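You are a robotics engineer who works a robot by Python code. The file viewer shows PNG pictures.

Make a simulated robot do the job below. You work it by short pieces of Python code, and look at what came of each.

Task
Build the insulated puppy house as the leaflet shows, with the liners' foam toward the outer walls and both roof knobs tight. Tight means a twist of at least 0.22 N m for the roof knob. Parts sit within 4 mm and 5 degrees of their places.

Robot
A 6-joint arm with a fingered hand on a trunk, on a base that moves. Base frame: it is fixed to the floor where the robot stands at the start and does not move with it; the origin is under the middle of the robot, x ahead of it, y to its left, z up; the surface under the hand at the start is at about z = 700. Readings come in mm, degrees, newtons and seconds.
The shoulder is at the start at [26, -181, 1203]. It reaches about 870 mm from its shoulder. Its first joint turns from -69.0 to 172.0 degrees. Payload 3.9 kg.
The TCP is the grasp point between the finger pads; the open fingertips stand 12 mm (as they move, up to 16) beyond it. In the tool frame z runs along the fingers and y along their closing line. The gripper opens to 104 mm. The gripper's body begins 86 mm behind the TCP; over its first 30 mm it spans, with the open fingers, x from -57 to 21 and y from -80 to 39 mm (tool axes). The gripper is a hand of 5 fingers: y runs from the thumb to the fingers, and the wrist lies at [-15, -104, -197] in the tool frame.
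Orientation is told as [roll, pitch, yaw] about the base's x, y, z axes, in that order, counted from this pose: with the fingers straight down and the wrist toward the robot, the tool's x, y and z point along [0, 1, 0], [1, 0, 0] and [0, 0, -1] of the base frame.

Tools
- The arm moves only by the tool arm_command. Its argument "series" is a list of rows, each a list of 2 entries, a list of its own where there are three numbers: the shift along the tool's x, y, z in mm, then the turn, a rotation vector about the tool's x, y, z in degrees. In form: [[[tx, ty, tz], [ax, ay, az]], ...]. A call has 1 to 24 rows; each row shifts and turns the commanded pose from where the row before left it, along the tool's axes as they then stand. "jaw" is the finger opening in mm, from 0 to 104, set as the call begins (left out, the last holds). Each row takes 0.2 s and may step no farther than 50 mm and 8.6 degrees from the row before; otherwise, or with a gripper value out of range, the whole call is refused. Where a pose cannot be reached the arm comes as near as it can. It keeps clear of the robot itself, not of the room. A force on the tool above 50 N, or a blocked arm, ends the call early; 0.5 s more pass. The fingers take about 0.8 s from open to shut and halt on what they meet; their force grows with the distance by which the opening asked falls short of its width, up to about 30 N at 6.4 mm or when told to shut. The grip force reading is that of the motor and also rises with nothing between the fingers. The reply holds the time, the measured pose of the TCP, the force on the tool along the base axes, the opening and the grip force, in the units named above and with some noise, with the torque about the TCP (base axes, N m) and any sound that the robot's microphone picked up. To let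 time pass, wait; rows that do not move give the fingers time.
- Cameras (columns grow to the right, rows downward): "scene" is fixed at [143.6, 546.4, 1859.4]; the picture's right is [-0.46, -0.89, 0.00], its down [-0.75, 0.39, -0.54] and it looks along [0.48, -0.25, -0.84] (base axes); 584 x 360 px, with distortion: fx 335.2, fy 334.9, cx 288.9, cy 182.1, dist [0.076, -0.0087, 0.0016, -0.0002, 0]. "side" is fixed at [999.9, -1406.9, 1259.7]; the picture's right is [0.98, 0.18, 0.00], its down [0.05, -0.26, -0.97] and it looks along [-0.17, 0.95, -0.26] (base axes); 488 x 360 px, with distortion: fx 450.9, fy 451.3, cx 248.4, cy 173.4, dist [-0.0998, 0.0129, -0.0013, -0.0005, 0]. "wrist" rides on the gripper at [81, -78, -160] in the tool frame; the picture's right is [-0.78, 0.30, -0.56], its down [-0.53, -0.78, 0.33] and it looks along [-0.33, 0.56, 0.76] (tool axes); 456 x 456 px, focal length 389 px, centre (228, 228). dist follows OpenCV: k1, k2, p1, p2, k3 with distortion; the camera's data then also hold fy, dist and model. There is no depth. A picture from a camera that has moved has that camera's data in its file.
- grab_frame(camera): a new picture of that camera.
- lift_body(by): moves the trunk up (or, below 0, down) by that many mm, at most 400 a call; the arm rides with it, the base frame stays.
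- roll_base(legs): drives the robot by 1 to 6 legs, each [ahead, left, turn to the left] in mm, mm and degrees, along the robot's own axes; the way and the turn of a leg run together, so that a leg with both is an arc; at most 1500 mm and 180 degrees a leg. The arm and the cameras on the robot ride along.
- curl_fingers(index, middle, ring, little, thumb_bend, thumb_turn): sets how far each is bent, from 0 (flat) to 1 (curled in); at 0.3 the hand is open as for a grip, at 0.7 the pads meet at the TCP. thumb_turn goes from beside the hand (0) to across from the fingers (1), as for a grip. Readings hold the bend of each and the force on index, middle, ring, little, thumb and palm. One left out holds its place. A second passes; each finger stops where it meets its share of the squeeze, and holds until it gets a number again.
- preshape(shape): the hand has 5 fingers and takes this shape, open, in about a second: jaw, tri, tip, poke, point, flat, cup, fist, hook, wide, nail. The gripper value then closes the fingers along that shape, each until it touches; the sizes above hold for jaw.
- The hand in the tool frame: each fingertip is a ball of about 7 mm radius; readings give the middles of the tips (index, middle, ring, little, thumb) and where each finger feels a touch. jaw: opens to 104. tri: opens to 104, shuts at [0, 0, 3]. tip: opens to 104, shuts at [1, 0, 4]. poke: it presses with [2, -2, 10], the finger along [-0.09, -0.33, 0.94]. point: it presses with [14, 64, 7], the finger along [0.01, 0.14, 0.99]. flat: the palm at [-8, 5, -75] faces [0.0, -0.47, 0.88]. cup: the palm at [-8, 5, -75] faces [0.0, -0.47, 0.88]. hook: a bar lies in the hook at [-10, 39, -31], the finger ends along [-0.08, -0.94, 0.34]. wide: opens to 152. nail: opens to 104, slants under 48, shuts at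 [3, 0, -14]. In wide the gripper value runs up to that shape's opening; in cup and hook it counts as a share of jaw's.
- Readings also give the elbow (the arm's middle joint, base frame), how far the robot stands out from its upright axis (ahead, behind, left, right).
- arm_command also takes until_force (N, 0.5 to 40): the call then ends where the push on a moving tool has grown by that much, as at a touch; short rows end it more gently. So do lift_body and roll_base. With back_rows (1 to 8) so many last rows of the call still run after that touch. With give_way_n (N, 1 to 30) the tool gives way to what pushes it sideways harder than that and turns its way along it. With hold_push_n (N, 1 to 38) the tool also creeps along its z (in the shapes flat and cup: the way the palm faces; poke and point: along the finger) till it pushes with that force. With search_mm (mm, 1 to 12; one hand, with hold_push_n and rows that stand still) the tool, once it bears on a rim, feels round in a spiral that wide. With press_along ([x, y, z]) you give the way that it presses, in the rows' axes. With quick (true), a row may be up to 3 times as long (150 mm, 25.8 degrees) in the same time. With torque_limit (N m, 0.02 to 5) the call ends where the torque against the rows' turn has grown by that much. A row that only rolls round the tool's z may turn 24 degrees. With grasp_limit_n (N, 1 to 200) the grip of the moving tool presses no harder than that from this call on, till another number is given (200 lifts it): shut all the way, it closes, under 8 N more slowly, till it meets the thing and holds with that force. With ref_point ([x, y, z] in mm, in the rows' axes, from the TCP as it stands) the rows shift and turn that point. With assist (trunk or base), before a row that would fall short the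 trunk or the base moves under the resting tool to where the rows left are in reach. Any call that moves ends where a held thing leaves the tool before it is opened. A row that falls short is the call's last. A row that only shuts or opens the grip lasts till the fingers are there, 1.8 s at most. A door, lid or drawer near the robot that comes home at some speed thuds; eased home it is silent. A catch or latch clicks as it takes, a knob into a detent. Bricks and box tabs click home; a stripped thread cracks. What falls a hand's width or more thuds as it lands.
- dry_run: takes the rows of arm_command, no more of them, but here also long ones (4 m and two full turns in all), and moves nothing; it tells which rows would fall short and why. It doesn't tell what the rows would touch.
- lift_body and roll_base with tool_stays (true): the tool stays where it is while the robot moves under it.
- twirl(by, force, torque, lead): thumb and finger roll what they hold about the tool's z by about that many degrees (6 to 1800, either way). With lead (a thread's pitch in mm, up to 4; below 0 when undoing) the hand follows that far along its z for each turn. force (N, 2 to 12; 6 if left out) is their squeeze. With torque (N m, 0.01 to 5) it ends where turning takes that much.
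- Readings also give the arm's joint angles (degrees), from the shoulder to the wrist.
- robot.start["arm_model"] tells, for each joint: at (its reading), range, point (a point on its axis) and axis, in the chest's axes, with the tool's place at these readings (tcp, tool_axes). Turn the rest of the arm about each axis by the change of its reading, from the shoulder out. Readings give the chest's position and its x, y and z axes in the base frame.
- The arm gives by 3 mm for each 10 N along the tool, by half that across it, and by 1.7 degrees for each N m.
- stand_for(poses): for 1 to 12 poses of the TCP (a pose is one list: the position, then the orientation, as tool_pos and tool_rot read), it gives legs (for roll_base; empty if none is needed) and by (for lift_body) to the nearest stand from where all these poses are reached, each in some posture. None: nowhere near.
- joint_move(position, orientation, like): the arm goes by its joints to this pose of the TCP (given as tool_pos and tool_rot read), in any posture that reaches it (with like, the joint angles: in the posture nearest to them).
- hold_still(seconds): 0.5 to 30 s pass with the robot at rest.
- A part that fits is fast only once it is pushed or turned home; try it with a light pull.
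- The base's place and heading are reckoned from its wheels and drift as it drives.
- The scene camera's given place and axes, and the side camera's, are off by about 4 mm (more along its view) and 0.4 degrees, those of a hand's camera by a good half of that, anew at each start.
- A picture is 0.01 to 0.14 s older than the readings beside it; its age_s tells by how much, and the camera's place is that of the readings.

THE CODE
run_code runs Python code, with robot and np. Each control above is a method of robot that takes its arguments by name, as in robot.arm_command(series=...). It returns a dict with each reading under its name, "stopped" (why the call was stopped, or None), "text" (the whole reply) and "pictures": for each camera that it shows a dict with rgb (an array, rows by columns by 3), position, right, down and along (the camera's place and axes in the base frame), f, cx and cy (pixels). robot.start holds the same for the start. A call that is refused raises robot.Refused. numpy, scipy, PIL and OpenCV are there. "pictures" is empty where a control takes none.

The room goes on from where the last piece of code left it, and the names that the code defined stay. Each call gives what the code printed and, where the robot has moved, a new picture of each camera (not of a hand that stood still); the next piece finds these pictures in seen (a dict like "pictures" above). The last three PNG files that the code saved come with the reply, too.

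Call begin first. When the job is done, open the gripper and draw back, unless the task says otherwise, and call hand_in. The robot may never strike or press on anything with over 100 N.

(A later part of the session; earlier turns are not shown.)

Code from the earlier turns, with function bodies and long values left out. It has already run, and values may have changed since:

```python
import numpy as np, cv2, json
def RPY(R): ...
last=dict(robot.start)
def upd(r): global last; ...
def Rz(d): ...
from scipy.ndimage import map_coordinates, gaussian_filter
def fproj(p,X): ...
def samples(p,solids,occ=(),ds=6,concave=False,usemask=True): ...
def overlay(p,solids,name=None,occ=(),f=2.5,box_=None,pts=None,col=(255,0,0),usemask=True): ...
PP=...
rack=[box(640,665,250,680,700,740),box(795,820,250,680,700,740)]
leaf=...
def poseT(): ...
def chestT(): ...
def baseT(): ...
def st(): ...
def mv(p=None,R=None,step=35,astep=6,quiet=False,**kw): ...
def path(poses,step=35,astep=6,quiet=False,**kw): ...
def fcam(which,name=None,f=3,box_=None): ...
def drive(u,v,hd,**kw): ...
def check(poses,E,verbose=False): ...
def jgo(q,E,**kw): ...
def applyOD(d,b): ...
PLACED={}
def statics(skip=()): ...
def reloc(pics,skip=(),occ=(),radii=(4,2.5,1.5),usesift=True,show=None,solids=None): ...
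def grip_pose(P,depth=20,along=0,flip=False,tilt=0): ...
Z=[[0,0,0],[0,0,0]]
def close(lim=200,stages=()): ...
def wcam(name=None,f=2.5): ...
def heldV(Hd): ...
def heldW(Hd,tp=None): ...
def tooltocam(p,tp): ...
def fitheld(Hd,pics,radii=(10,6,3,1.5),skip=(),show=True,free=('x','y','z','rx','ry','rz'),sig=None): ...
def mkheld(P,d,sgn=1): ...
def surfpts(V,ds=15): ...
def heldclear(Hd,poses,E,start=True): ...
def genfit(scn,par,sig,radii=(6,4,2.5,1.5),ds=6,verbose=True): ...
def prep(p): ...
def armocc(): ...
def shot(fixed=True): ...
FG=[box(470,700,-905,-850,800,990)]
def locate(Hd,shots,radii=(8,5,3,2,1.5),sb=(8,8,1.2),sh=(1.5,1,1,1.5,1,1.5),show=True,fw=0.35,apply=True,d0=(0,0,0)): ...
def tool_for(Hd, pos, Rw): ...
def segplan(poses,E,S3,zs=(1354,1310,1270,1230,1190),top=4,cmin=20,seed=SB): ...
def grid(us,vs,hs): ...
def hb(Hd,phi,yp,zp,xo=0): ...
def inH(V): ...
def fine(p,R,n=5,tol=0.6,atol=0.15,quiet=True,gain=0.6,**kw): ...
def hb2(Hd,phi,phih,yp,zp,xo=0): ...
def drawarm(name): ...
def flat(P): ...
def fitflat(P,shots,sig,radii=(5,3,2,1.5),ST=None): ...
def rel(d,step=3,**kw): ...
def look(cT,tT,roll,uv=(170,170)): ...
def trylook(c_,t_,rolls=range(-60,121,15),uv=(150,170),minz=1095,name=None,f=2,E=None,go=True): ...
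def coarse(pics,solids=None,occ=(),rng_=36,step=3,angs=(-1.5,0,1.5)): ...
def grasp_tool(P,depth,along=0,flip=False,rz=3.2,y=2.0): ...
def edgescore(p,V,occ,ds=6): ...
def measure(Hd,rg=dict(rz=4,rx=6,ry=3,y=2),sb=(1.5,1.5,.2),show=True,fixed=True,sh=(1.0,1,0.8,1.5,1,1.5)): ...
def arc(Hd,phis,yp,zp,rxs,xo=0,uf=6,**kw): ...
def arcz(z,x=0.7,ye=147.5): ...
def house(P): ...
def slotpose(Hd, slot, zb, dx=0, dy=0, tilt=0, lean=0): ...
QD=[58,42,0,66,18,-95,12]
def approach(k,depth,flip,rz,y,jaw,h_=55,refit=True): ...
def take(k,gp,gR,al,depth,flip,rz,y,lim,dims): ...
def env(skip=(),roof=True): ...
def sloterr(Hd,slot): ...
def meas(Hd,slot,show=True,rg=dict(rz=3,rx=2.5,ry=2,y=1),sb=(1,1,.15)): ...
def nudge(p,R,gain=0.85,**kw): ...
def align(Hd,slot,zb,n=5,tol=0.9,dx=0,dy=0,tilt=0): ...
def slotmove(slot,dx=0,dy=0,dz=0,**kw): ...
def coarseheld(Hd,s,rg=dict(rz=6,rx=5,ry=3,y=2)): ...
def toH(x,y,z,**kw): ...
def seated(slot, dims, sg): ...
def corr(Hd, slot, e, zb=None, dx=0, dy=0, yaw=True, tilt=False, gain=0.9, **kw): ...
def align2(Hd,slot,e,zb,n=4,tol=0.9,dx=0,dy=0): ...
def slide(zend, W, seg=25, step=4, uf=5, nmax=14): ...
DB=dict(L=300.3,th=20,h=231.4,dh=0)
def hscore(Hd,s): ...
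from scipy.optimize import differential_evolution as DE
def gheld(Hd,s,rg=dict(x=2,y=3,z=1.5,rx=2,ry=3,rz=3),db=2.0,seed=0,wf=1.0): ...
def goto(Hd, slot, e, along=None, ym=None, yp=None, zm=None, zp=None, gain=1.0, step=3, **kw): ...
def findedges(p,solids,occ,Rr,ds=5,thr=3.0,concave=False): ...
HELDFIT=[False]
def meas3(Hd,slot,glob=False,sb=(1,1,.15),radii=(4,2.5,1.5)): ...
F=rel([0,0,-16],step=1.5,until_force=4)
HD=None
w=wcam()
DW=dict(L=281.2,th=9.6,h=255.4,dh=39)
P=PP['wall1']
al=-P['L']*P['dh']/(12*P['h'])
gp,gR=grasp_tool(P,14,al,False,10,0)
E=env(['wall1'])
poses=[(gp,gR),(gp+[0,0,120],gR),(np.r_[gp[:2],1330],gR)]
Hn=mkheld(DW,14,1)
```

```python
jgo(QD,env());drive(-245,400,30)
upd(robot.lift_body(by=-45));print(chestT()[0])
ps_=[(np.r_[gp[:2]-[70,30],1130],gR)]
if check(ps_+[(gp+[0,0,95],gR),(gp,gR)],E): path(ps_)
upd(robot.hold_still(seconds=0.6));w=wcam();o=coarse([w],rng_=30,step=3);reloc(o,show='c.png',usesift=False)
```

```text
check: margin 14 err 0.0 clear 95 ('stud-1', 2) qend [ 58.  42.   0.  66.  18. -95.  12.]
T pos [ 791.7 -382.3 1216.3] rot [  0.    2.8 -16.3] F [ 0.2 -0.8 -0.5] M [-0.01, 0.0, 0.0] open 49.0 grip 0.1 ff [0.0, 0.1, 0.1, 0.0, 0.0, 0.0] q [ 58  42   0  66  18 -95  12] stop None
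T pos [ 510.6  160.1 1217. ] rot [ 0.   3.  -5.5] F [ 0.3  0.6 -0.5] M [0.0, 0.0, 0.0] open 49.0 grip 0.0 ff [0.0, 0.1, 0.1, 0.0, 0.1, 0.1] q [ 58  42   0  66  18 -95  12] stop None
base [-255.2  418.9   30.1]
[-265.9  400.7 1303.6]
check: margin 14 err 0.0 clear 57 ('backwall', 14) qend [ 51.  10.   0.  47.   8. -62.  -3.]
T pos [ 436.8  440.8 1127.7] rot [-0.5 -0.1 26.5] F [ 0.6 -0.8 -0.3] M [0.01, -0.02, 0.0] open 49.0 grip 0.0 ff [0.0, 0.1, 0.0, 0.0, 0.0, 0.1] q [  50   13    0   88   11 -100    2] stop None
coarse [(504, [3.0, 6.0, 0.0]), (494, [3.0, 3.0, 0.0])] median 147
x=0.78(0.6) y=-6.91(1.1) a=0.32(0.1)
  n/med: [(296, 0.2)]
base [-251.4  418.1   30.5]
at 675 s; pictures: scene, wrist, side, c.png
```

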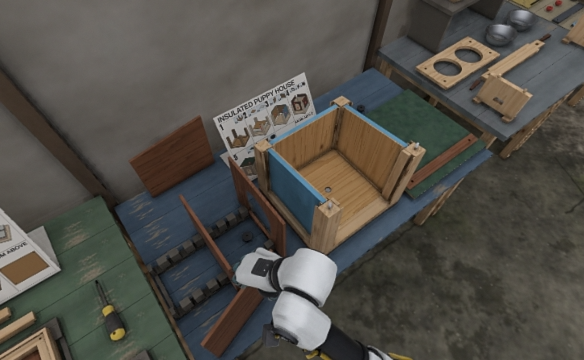

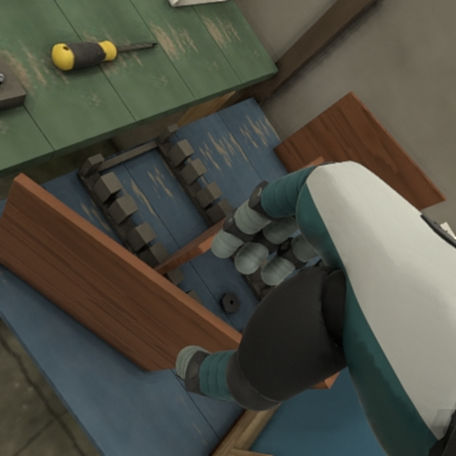

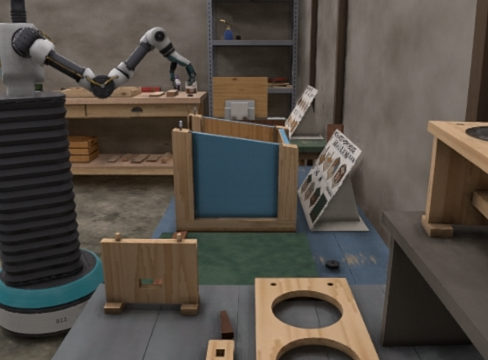

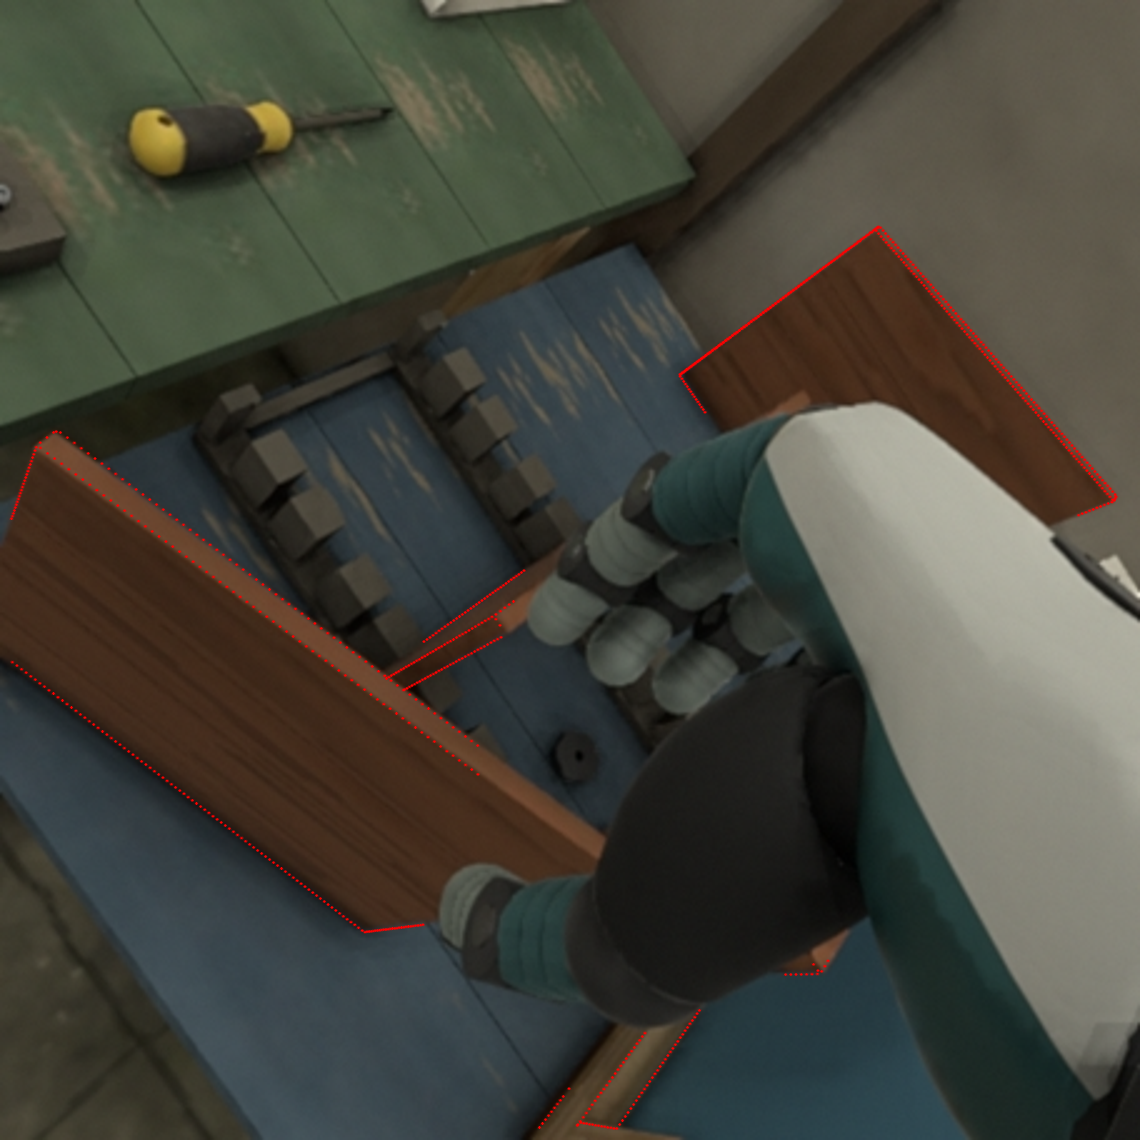

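```python
g_=approach('wall1',15,False,8,0,44,h_=50)
if g_: print(g_[0],RPY(g_[1]),g_[2]);st()
```

```text
check: margin 15 err 0.0 clear 57 ('backwall', 14) qend [ 49.  10.   0.  50.   7. -63.  -0.]
cx=507.31(0.4) cy=475.09(0.7) yaw=107.14(0.0) lean=-0.04(0.1) z0=700.55(0.7)
  n/med: [(129, 0.12)]
[508.2 471.6 941.4] [ 0.   0.  25.1] -3.5783085356303834
T pos [506.  473.7 992.8] rot [ 0.2 -0.3 24.7] F [-0.5 -0.4 -0.7] M [-0.02, -0.02, 0.01] open 43.1 grip 0.0 ff [0.0, 0.0, 0.1, 0.1, 0.0, 0.1] q [ 51  10   0  57   7 -70   0] stop None
   | mean force: [0.11, 0.02, 0.08]
at 678 s; pictures: scene, wrist, side, b.png
```

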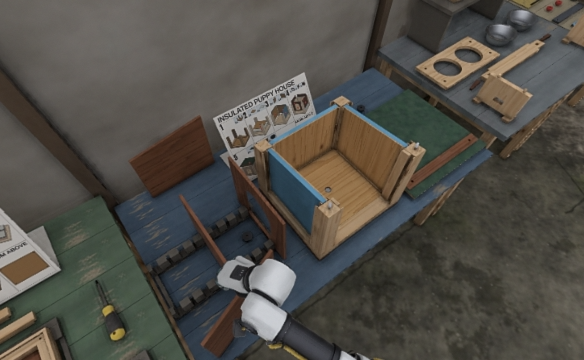

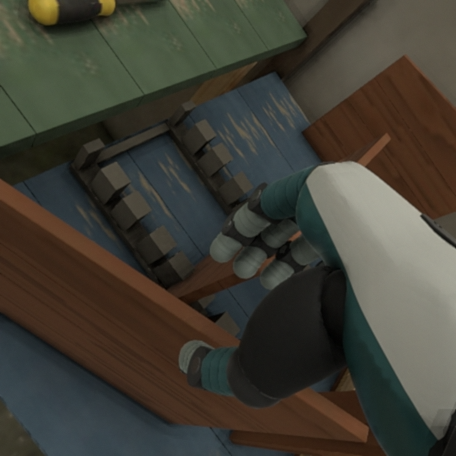

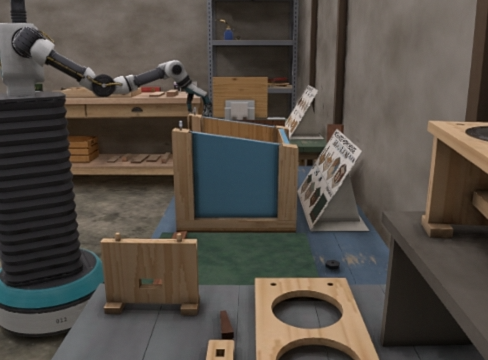

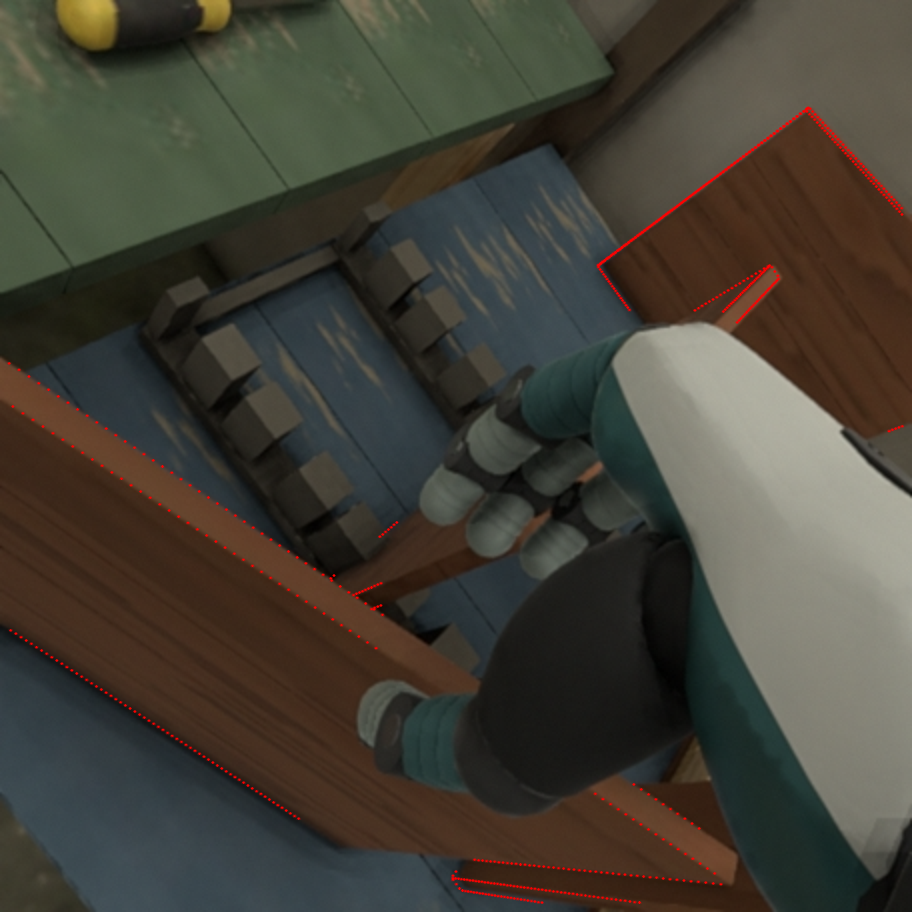

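```python
HD=take('wall1',*g_,15,False,8,0,20,DW)
s=shot();HD=gheld(HD,s,db=3,rg=dict(x=2,y=3,z=1.5,rx=3,ry=3,rz=6))
HD,_=meas3(HD,None,sb=(1.5,1.5,.2));print(heldW(HD)[:4])
```

```text
T pos [508.3 471.8 940.5] rot [ 0.1  0.2 25.4] F [-0.4  0.2  0.1] M [0.02, 0.03, -0.01] open 43.1 grip 0.1 ff [0.0, 0.1, 0.0, 0.0, 0.1, 0.1] q [ 50  10   0  49   8 -62  -2] stop None
   | mean force: [0.03, -0.08, 0.61]
T pos [508.6 471.7 941.7] rot [ 0.1  0.4 25.2] F [ 0.4 -0.7  0.5] M [-0.01, -0.04, -0.03] open 1.3 grip 20.1 ff [13.8, 3.9, 3.0, 0.0, 20.7, 0.0] q [ 50  10   0  49   7 -62  -2] stop None
   | mean force: [0.06, -0.38, -0.04]
   | touch: [[10.8, 3.3, 4.8], [-10.1, 0.8, 2.8], [-26.2, -1.9, 0.7], -, [0.7, -8.6, 3.0]]
[[9.1, 7.5, 4.7], [-9.3, 6.1, 3.9], [-27.0, 3.3, 0.7], [-42.4, 2.5, -12.0], [2.2, -12.9, 2.7]]
H [-186.7  497.3  951.9] rot [ 0.2  0.4 25.2] F [ 0.1 -0.1 -3.7] M [-0.01, -0.02, 0.01] op 1.8 ff [14.2, 4.1, 1.2, 0.0, 18.1, 0.0] 
global 291 {'x': 2.84, 'y': 2.08, 'z': 0.35, 'rx': 0.61, 'ry': 2.97, 'rz': 13.97} [ 2.  -1.6]
bx=-1.58(0.7) by=-0.68(0.9) ba=0.07(0.1) x=3.25(0.6) y=0.38(0.4) z=0.53(0.5) rx=1.18(0.1) ry=-0.20(0.2) rz=17.67(0.1)
  n/med: [(260, 0.12), (83, 0.13), 0]
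base [-252.9  417.5   30.5]
[[513.5 334.2 711.5]
 [476.5 613.  710. ]
 [486.  614.2 709.7]
 [523.  335.5 711.2]]
at 686 s; pictures: scene, wrist, side, a.png
```

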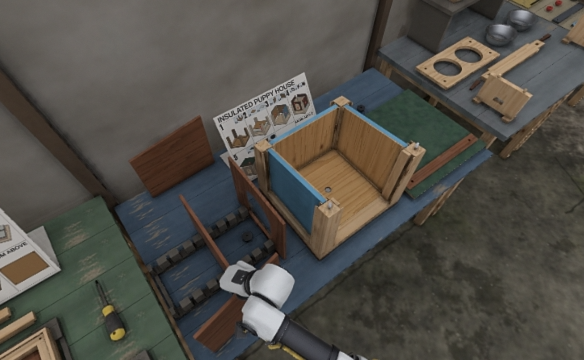

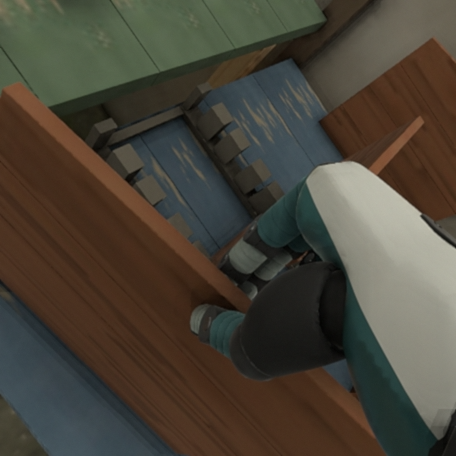

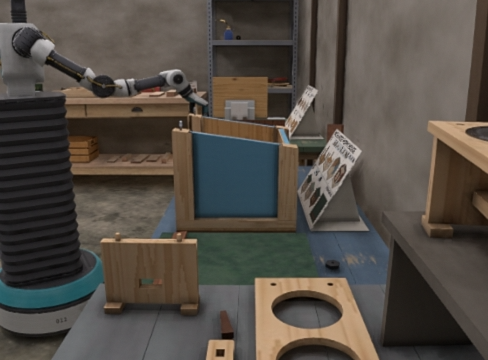

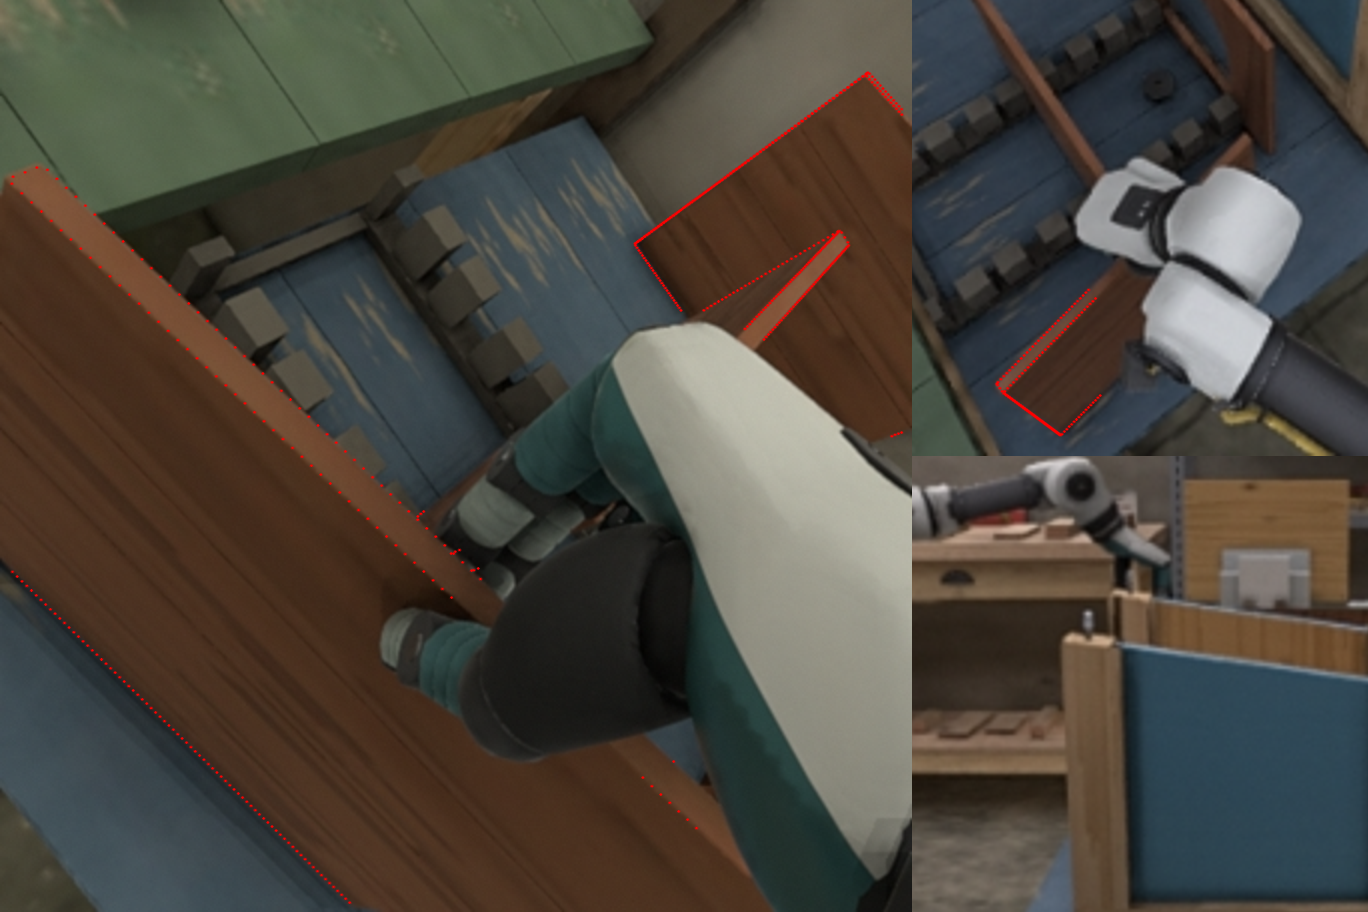

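```python
E=env();p,R=poseT()
heldclear(HD,[(p+[0,0,330],R)],{k:v for k,v in E.items() if k!='table'})
mv(p+[0,0,130],R,step=15,until_force=6,quiet=True)
upd(robot.lift_body(by=45));print(chestT()[0]);p,R=poseT()
tg=[(np.r_[p[:2],1335],R)]
if check(tg,E): path(tg,step=20)
upd(robot.hold_still(seconds=1))
s=shot();HD=gheld(HD,s,db=3,rg=dict(x=2,y=3,z=1.5,rx=3,ry=3,rz=4))
HD,_=meas3(HD,None,sb=(1.5,1.5,.2));print(heldW(HD)[:4])
sl='wallR';pA,RA=slotpose(HD,sl,1080);pB,_=slotpose(HD,sl,768);print(sl,pA,RPY(RA),pB)
S2=segplan([(pA,RA),(pA-[0,0,110],RA),(pB,RA)],E,grid((40,100,160),range(100,551,50),range(-40,31,10)),zs=(1354,1310),top=4)
```

```text
held clear [('green', 65), ('backwall', 67), ('door', 80), ('post-11', 158)]
[-264.3  401.  1345.6]
check: margin 21 err 0.0 clear 227 ('backwall', 14) qend [ 87.  10.   0.  43.   3. -94.  -3.]
T pos [ 503.9  475.  1334.1] rot [ 0.1  0.5 25.3] F [-0.3  0.5 -2.8] M [0.01, -0.02, 0.0] open 0.9 grip 20.2 ff [14.3, 2.8, 1.3, 0.1, 18.3, 0.0] q [ 86  10   0  46   3 -95  -3] stop None
   | touch: [[3.9, 4.4, 3.8], [-10.1, 1.8, 3.9], [-27.1, -1.4, 0.7], -, [0.1, -6.9, 2.7]]
global 193 {'x': 1.38, 'y': -2.58, 'z': 1.26, 'rx': 2.33, 'ry': -2.87, 'rz': 14.01} [-0.1 -2.2]
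bx=-0.63(0.6) by=0.87(1.0) ba=-0.03(0.1) x=1.40(0.8) y=-2.98(0.4) z=1.35(0.6) rx=1.98(0.2) ry=-2.45(0.7) rz=13.81(0.5)
  n/med: [(228, 0.16), (24, 0.75), (102, 0.84)]
base [-253.6  418.3   30.5]
[[ 518.   322.6 1097.9]
 [ 461.8  597.8 1085. ]
 [ 471.2  599.7 1084.6]
 [ 527.4  324.5 1097.6]]
wallR [ 697.4 -216.4 1322.3] [  2.2  -2.3 -76. ] [ 697.4 -216.4 1010.3]
[160. 450.  10.] score 13
    z 1354   21/167    23/28  
    z 1310   13/141    20/28  
[160. 300. -20.] score 13
    z 1354   18/190    21/28  
    z 1310   13/172    19/28  
[160. 400.   0.] score 13
    z 1354   18/160    20/28  
    z 1310   16/140    17/28  
[160. 350. -10.] score 13
    z 1354   17/169    20/28  
    z 1310   16/151    17/28
at 697 s; pictures: scene, wrist, side, a.png
```

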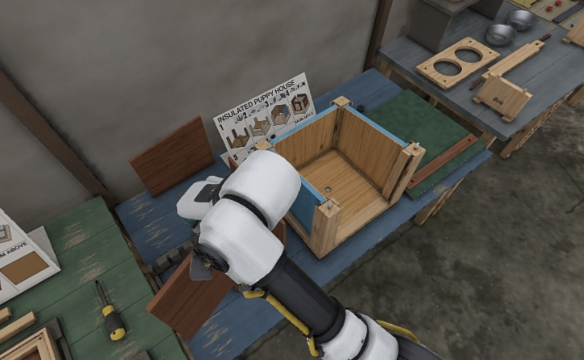

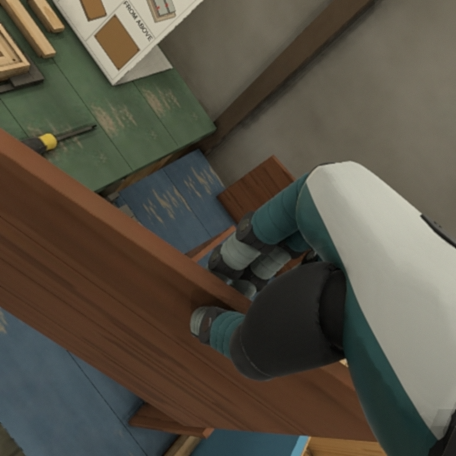

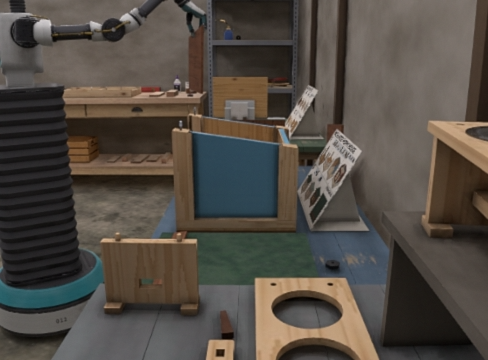

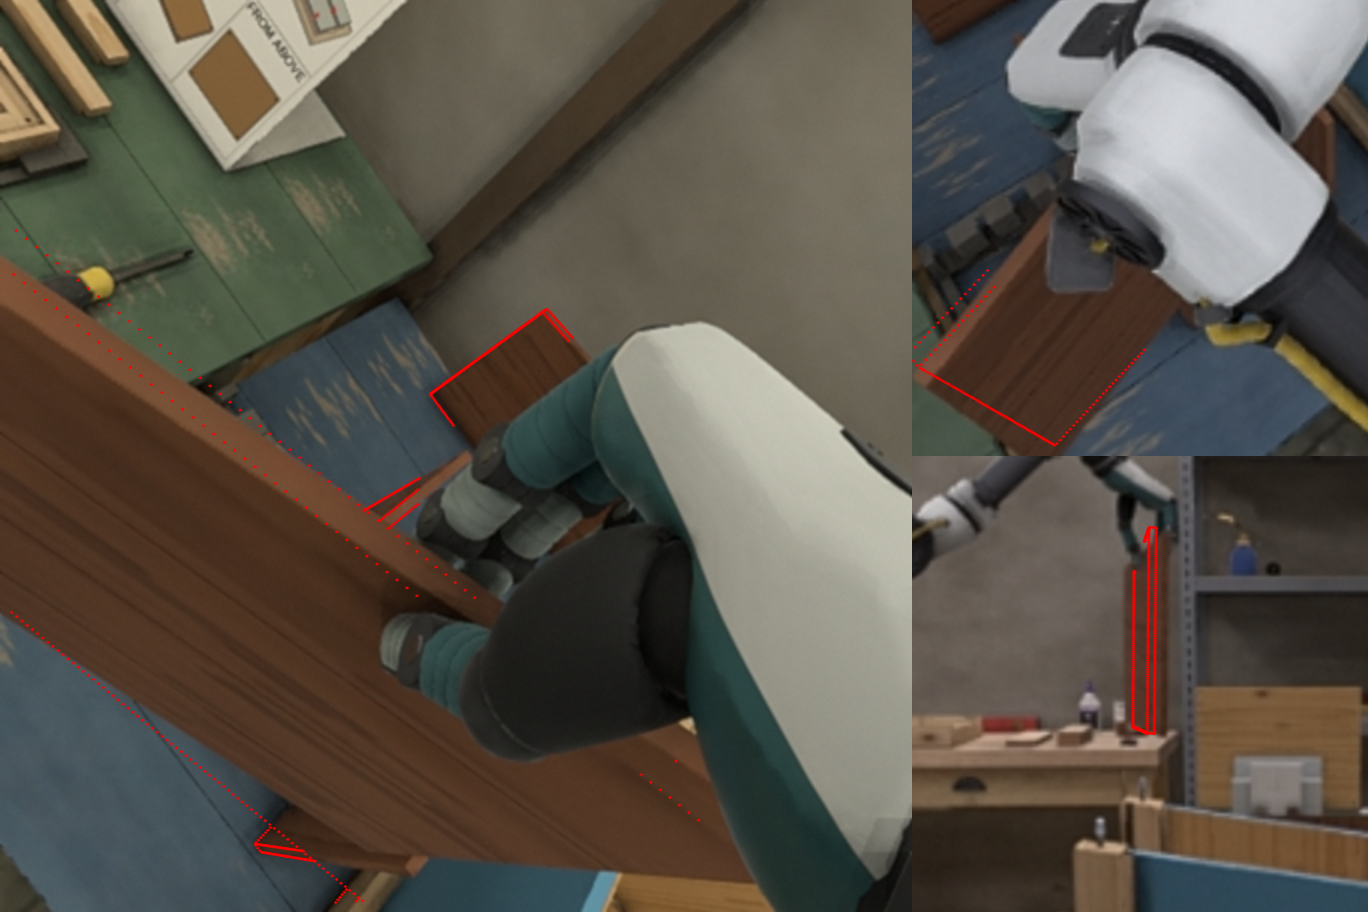

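```python
HD.update(x=3,y=0,z=0.5,rx=0.5,ry=0,rz=9)
for i in range(3):
    upd(robot.hold_still(seconds=2.0))
    s=shot();HD=gheld(HD,s,db=3,rg=dict(x=2,y=3,z=1.5,rx=2,ry=2,rz=7))
    HD,_=meas3(HD,None,sb=(1.5,1.5,.2));print(last['fingertips'],last['finger forces'],last['opening'])
```

```text
global 484 {'x': 2.51, 'y': -0.43, 'z': 1.82, 'rx': -1.47, 'ry': 0.74, 'rz': 4.94} [-0.5  1. ]
bx=-0.22(0.5) by=1.01(0.9) ba=-0.04(0.1) x=3.52(0.6) y=-0.58(0.2) z=1.70(0.4) rx=-2.34(0.0) ry=0.31(0.2) rz=5.45(0.1)
  n/med: [(414, 0.16), (71, 0.54), (186, 0.27)]
base [-253.8  419.3   30.5]
[[5.3, 6.8, 4.5], [-11.8, 6.4, 4.7], [-28.0, 4.5, 1.1], [-41.0, 3.4, -12.0], [-0.1, -13.1, 2.5]] [12.2, 2.8, 2.0, 0.6, 17.7, 0.0] 0.3
global 555 {'x': 5.16, 'y': -0.97, 'z': 0.5, 'rx': -0.34, 'ry': -0.25, 'rz': 6.98} [-0.2 -2.7]
bx=0.11(0.5) by=0.04(0.9) ba=-0.01(0.1) x=5.31(0.6) y=-0.50(0.2) z=0.70(0.4) rx=-0.13(0.0) ry=-0.64(0.1) rz=7.02(0.1)
  n/med: [(390, 0.15), (74, 0.54), (191, 0.19)]
base [-253.7  419.4   30.4]
[[5.7, 7.4, 2.9], [-10.5, 6.0, 3.7], [-28.0, 4.5, 1.1], [-42.1, 3.5, -12.4], [-0.1, -13.1, 2.5]] [12.7, 2.4, 1.8, 0.7, 17.6, 0.1] 1.5
global 585 {'x': 7.2, 'y': 0.08, 'z': 1.06, 'rx': 0.6, 'ry': 0.06, 'rz': 7.6} [ 0.5 -2.3]
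bx=-0.12(0.5) by=0.53(0.9) ba=-0.01(0.1) x=7.24(0.6) y=-0.15(0.2) z=0.71(0.4) rx=0.57(0.0) ry=0.42(0.1) rz=7.58(0.1)
  n/med: [(385, 0.15), (56, 0.21), (186, 0.17)]
base [-253.8  419.9   30.4]
[[5.7, 7.4, 2.9], [-11.0, 7.1, 4.8], [-28.0, 4.5, 1.1], [-40.0, 2.6, -12.5], [-0.1, -13.1, 2.5]] [12.8, 1.7, 2.4, 0.3, 17.3, 0.0] 0.6
at 703 s; pictures: scene, wrist, side, a.png
```

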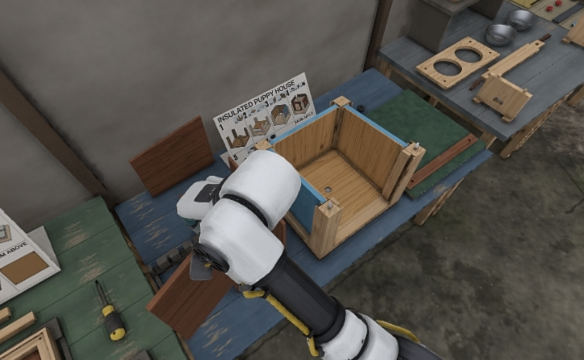

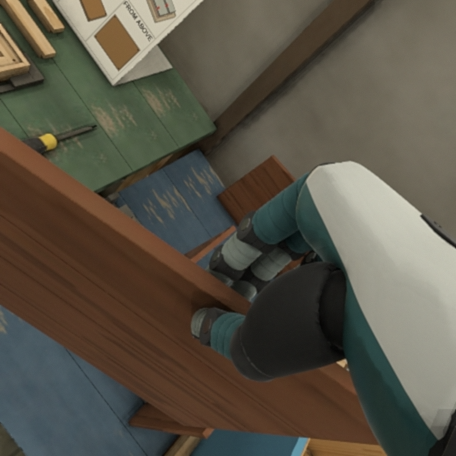

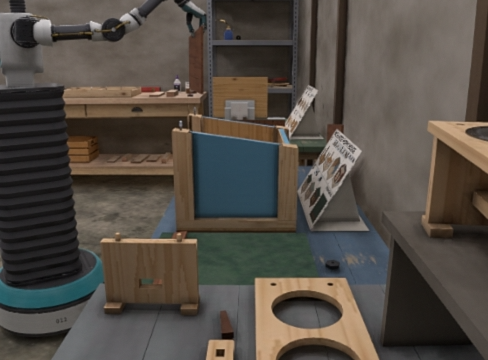

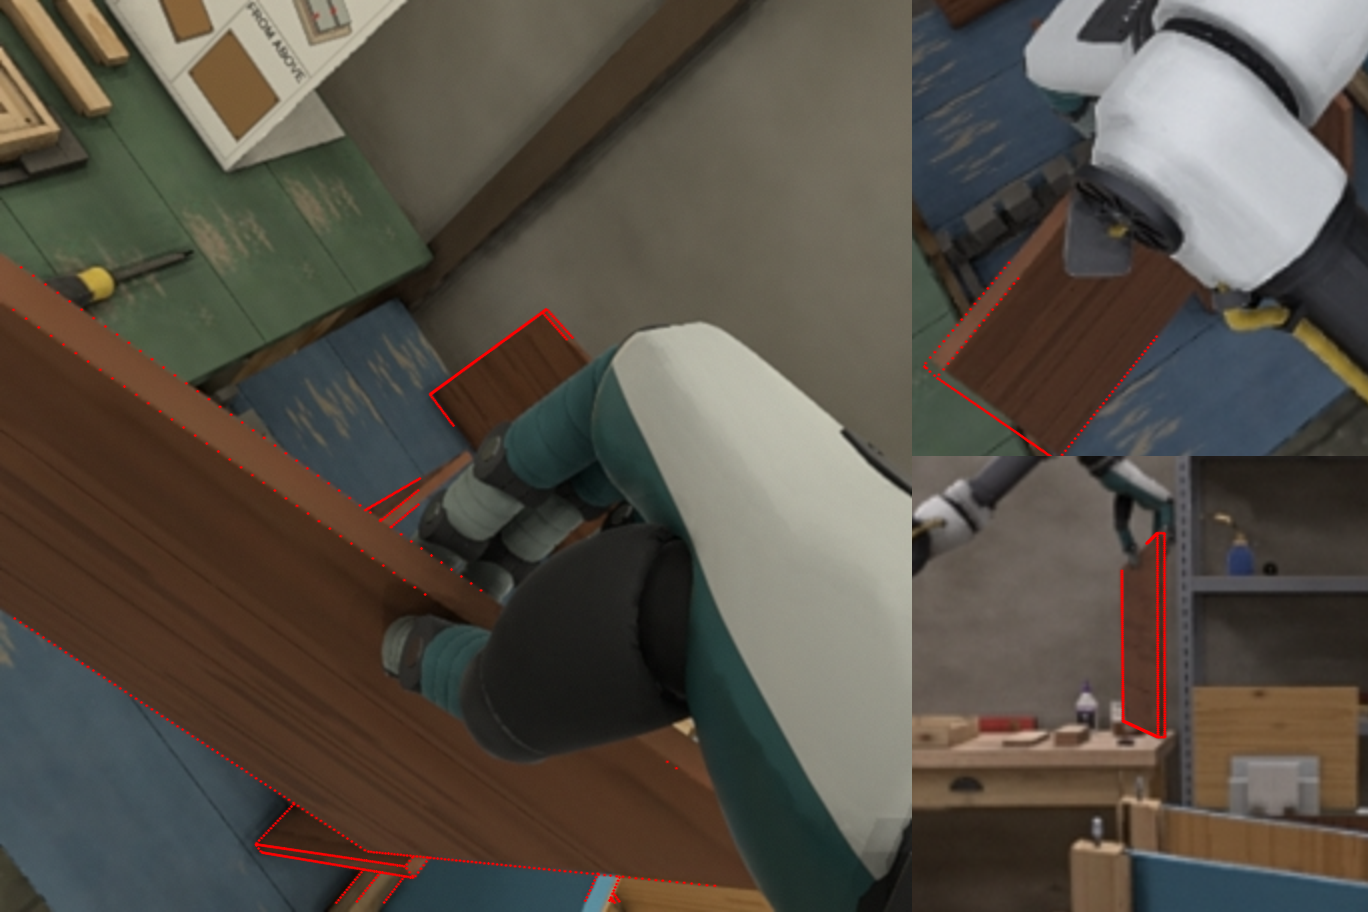

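```python
def quickfit(Hd,verbose=False):
    w=prep(wcam());p,R=poseT();ST=statics();oc=rack+leaf
    def scn(q): return [(w,[heldV(q)@R.T+p],ST+oc,1)]
    HELDFIT[0]=True
    try: q=genfit(scn,dict(Hd),dict(y=1,rx=2,ry=.5,rz=2),(5,3,1.5),verbose=False)
    finally: HELDFIT[0]=False
    return q
for i in range(8):
    upd(robot.hold_still(seconds=0.5));q=quickfit(HD);print(last['time'] if 'time' in last else '',{k:round(float(q[k]),2) for k in('y','rx','ry','rz')},last['finger forces'])
```

```text
{'y': -0.34, 'rx': 0.33, 'ry': 0.05, 'rz': 8.05} [12.5, 2.1, 3.1, 0.0, 17.6, 0.0]
 {'y': -0.31, 'rx': 0.51, 'ry': 0.2, 'rz': 8.03} [12.4, 2.1, 3.1, 0.0, 17.7, 0.1]
 {'y': -0.29, 'rx': 0.39, 'ry': 0.14, 'rz': 8.01} [12.5, 2.2, 3.0, 0.0, 17.5, 0.0]
 {'y': -0.27, 'rx': 0.45, 'ry': 0.15, 'rz': 8.02} [12.5, 2.2, 3.1, 0.0, 17.7, 0.0]
 {'y': -0.26, 'rx': 0.44, 'ry': 0.13, 'rz': 8.02} [12.6, 2.2, 3.2, 0.1, 17.6, 0.0]
 {'y': -0.14, 'rx': 0.33, 'ry': -0.57, 'rz': 9.11} [11.9, 2.0, 3.4, 0.0, 17.3, 0.0]
 {'y': -0.21, 'rx': 0.34, 'ry': -1.12, 'rz': 9.41} [11.9, 1.9, 3.5, 0.1, 17.3, 0.0]
 {'y': -0.27, 'rx': 0.43, 'ry': -0.83, 'rz': 9.41} [11.9, 1.9, 3.6, 0.0, 17.4, 0.0]
at 707 s; pictures: scene, wrist, side
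```

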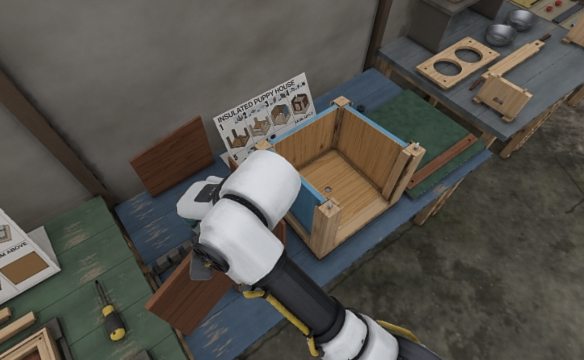

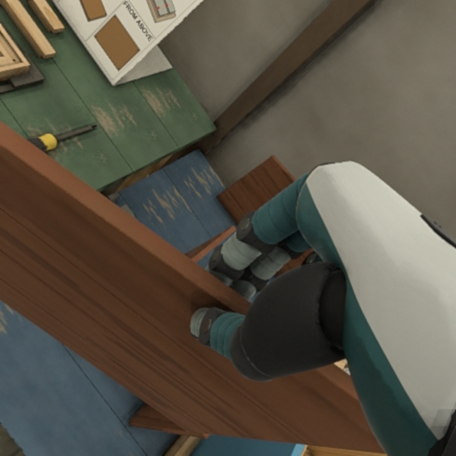

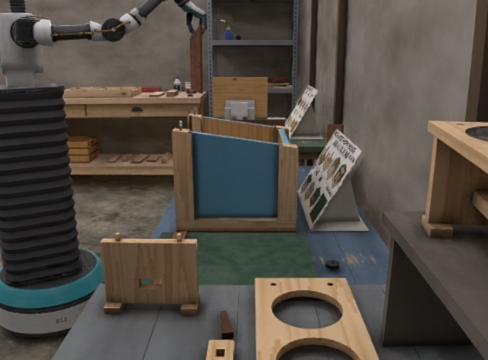

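```python
HD=q;HD['x']=4
print(heldW(HD)[:,2].min())
drive(-245,400,-10);drive(150,365,-10)
pA,RA=slotpose(HD,'wallR',1085);ps_=[(pA,RA)]
if check(ps_,E) and heldclear(HD,ps_,E)>15: path(ps_,step=15,astep=2)
upd(robot.hold_still(seconds=3))
HD=quickfit(HD);print(HD)
w=wcam();coarse([w],occ=[heldW(HD)],rng_=30,step=2,angs=(-2,-1,0,1,2))
s=shot();HD=gheld(HD,s,db=4,rg=dict(x=3,y=2,z=1.5,rx=2,ry=2,rz=5))
HD,e=meas3(HD,'wallR',sb=(4,4,.6))
```

```text
1089.7011043724146
T pos [ 383.6  -26.7 1333. ] rot [ -0.    0.3 -13.3] F [ 0.2 -1.3 -3.4] M [0.01, 0.01, 0.01] open 1.1 grip 19.9 ff [11.9, 1.7, 3.5, 0.1, 17.3, 0.0] q [ 86   9   0  47   3 -95  -3] stop None
   | touch: [[6.5, 4.6, 3.8], [-10.2, 1.4, 4.3], [-28.0, -1.7, -0.1], -, [0.4, -7.9, 2.0]]
base [-242.6  394.9   -8. ]
T pos [ 766.9  -75.1 1335.5] rot [  0.1   0.3 -15.1] F [ 0.1 -0.2 -3.4] M [-0.02, -0.01, 0.01] open 0.1 grip 20.0 ff [13.0, 1.3, 3.1, 0.3, 17.7, 0.1] q [ 85  10   0  47   3 -95  -3] stop None
   | touch: [[7.4, 3.2, 3.9], [-10.3, 0.5, 4.9], [-26.9, -2.1, 0.2], -, [0.0, -8.3, 3.4]]
base [152.5 368.9 -10. ]
check: margin 19 err 0.0 clear 242 ('stud1', 3) qend [ 92.  15.   0.  24. -30. -92.  48.]
held clear [('stud-1', 32), ('post-1-1', 55), ('PlinA', 65), ('post1-1', 101)]
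T pos [ 694.5 -215.  1323.7] rot [  0.9  -0.5 -80.5] F [ 0.2  0.7 -4. ] M [-0.07, -0.01, -0.02] open 0.1 grip 19.9 ff [13.6, 1.7, 2.8, 0.0, 17.7, 0.1] q [ 90  15   0  28 -30 -93  48] stop None
   | touch: [[3.7, 2.9, 3.3], [-10.8, 1.0, 5.1], [-26.5, -2.1, 0.7], -, [-1.1, -8.5, 3.1]]
{'L': 281.2, 'th': 9.6, 'h': 255.4, 'dh': 39, 'd': 14.503719655442444, 'x': 4, 'y': np.float64(-2.6526810784961414), 'z': np.float64(0.7106651674033824), 'rx': np.float64(1.0036080096020852), 'ry': np.float64(-0.9504952748665392), 'rz': np.float64(9.213238525736092)}
coarse [(278, [-4.0, -8.0, 0.0]), (274, [-6.0, -8.0, 0.0])] median 94
global 589 {'x': 4.7, 'y': -2.17, 'z': 2.04, 'rx': 0.98, 'ry': -1.04, 'rz': 9.41} [-4. -4.]
bx=0.19(1.1) by=2.26(0.9) ba=-0.14(0.1) x=3.88(0.6) y=-2.11(0.2) z=2.06(0.4) rx=1.07(0.0) ry=-1.03(0.1) rz=9.35(0.1)
  n/med: [(395, 0.32), (51, 0.49), (147, 0.93)]
base [148.7 363.1 -10.1]
  slot: along=-6.5 ym=3.1 yp=3.9 zm=1081.2 zp=1080.0 topy=6.3
at 725 s; pictures: scene, wrist, side, a.png
```

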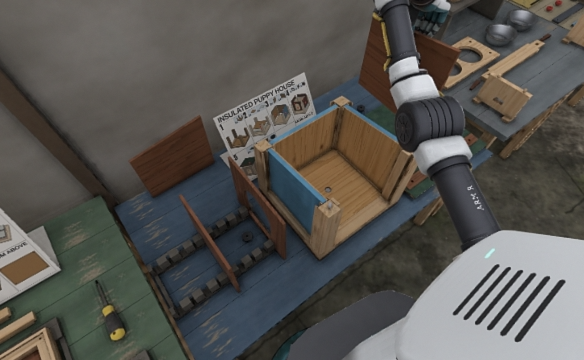

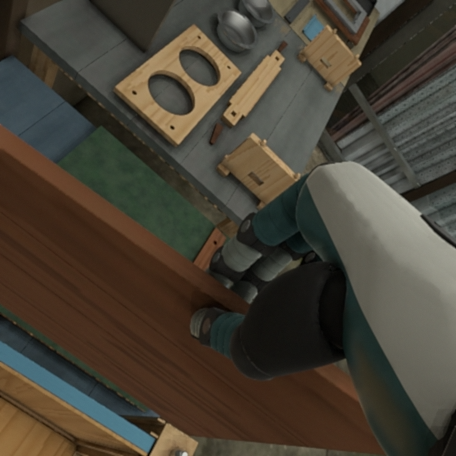

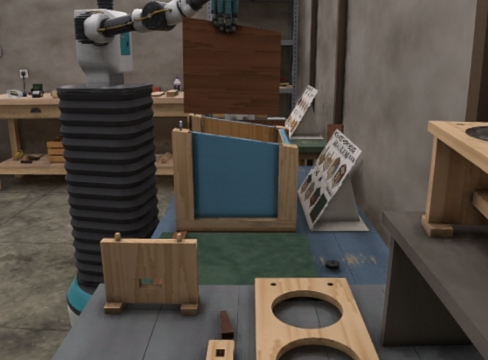

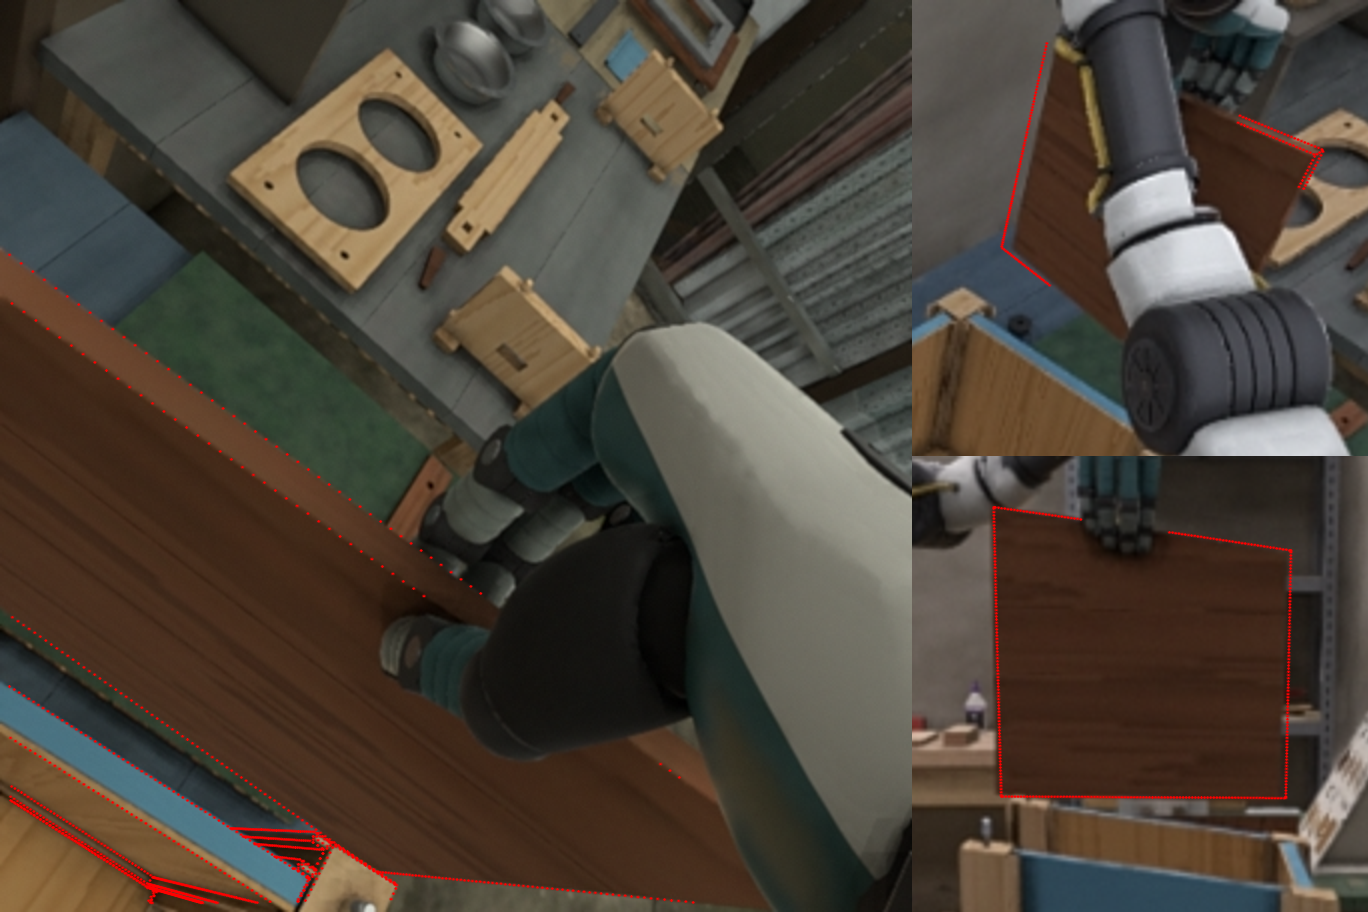

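```python
def gbase(Hd,s,rxy=25,ra=3,seed=0,apply=True):
    p,R=s['tp'];ST=statics();W=heldV(Hd)@R.T+p;b=baseT();b3=np.r_[b[:2],0];w=s['w']
    fs=[edgescore(s['sc'],W,ST+leaf+s['arm']),edgescore(s['sd'],W,ST+leaf+s['arm']+FG)]
    I,Tt,X,uv=samples(w,ST,rack+leaf+[W],6);S=np.array(ST);dX=S[I[:,0],I[:,2]]-S[I[:,0],I[:,1]];dX/=np.linalg.norm(dX,axis=1,keepdims=True)
    tg=fproj(w,X+dX)-uv;ln=np.linalg.norm(tg,axis=1);tg/=ln[:,None]+1e-9;wt=np.minimum(ln,1.5)*np.where(np.abs(S[I[:,0],0]-S[I[:,0],2])[:,:2].max(1)<15,0.15,1);nr=np.c_[-tg[:,1],tg[:,0]]
    g=gaussian_filter(w['g'],(1.0,1.0,0));gy,gx=np.gradient(g,axis=(0,1));pc=np.r_[p[:2],0]
    def parts(x):
        Q=Rz(x[2]);d=np.r_[x[:2],0];V=(W-pc)@Q.T+pc+d
        uv=np.round(fproj(w,(X-pc-d)@Q+pc)).astype(int);ok=((uv>=0)&(uv<456)).all(1);u,v=uv[ok].T;m=w['mask'][v,u]>0
        gn=np.linalg.norm(gx[v,u]*nr[ok,:1]+gy[v,u]*nr[ok,1:],axis=1);gt=np.linalg.norm(gx[v,u]*nr[ok,1:]-gy[v,u]*nr[ok,:1],axis=1)
        return [(np.sqrt(np.clip(gn-2*gt,0,25))*wt[ok]*m).sum()]+[1.5*f(V) for f in fs]
    r=DE(lambda x:-sum(parts(x)),[(-rxy,rxy),(-rxy,rxy),(-ra,ra)],seed=seed,maxiter=50,popsize=30,tol=1e-3,polish=False)
    x=r.x;d=np.r_[((Rz(x[2])@(b3-pc)+pc-b3)[:2]+x[:2]),x[2]];print('gbase',np.round(x,2),np.round(parts(x)),'was',np.round(parts([0,0,0])))
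    if apply: applyOD(d,b);print('base',baseT())
s=shot();gbase(HD,s,apply=False,seed=1);gbase(HD,s)
HD,e=meas3(HD,'wallR',True,sb=(2,2,.3))
```

```text
gbase [-2.  -1.4 -0.1] [429.  69. 207.] was [398.  55. 194.]
gbase [-2.  -1.4 -0.1] [429.  69. 207.] was [398.  55. 194.]
base [148.1 363.  -10.3]
global 611 {'x': 4.62, 'y': -2.1, 'z': 2.14, 'rx': 0.98, 'ry': -1.04, 'rz': 9.44} [-1.8 -1.8]
bx=0.61(0.9) by=0.28(0.8) ba=0.12(0.1) x=3.78(0.6) y=-2.06(0.2) z=2.12(0.4) rx=1.08(0.0) ry=-1.02(0.1) rz=9.35(0.1)
  n/med: [(397, 0.32), (52, 0.47), (152, 0.93)]
base [148.7 363.3 -10.1]
  slot: along=-6.7 ym=3.1 yp=3.9 zm=1081.1 zp=1080.0 topy=6.3
at 725 s; pictures: a.png
```

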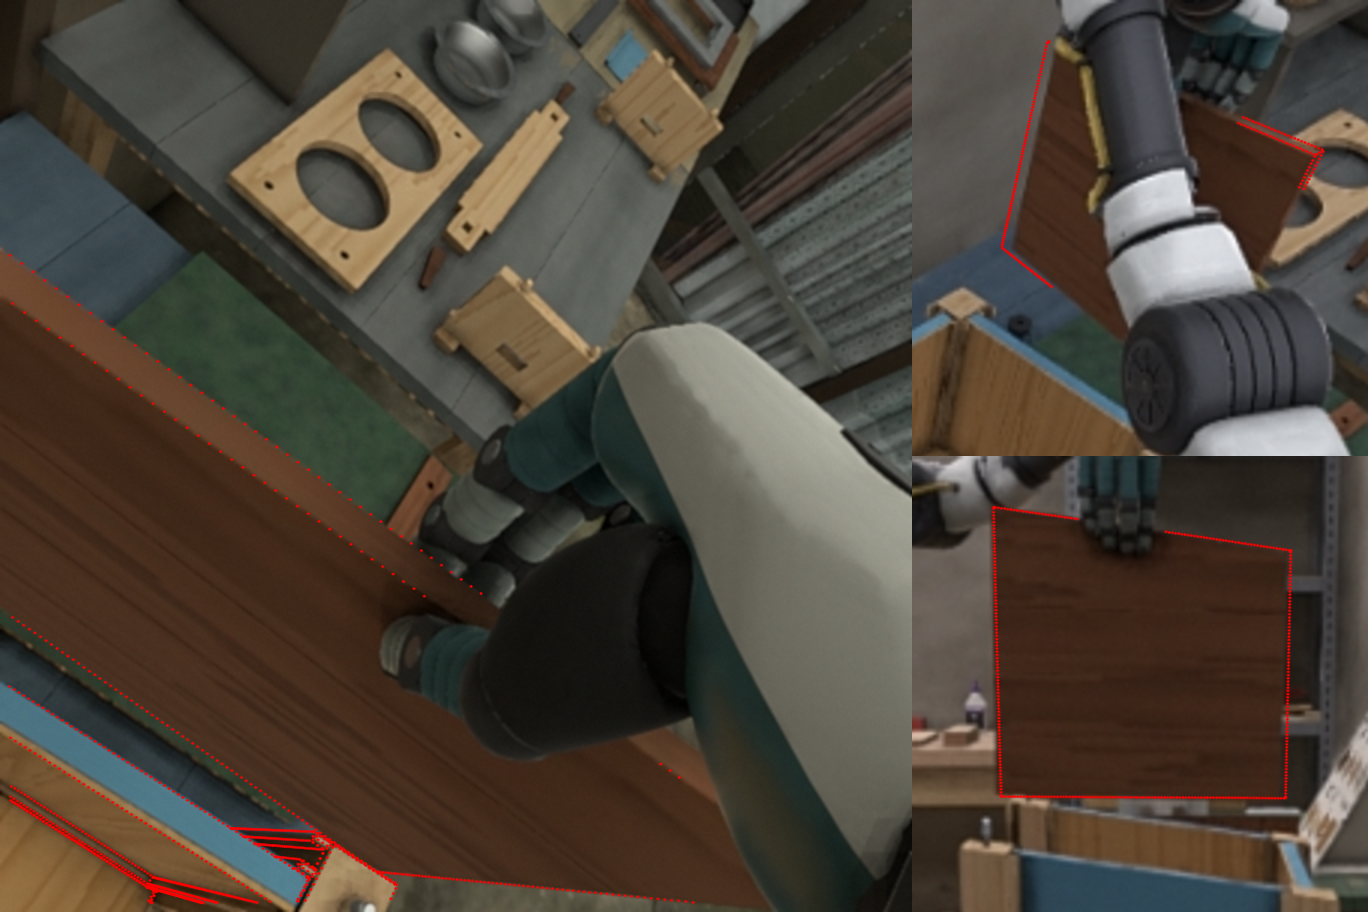

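```python
sd=fcam('side');overlay(sd,statics()+[heldW(HD)],'b.png',f=7,box_=(165,10,305,160))
sc=fcam('scene');overlay(sc,statics()+[heldW(HD)],'c.png',f=7,box_=(310,0,480,160))
w=wcam();overlay(w,statics()+[heldW(HD)],'d.png',f=5,box_=(0,290,260,456));print(poseT()[0],RPY(poseT()[1]))
```

```text
[ 688.9 -222.1 1323.5] [  0.8  -0.5 -80.6]
at 725 s; pictures: b.png, c.png, d.png
```

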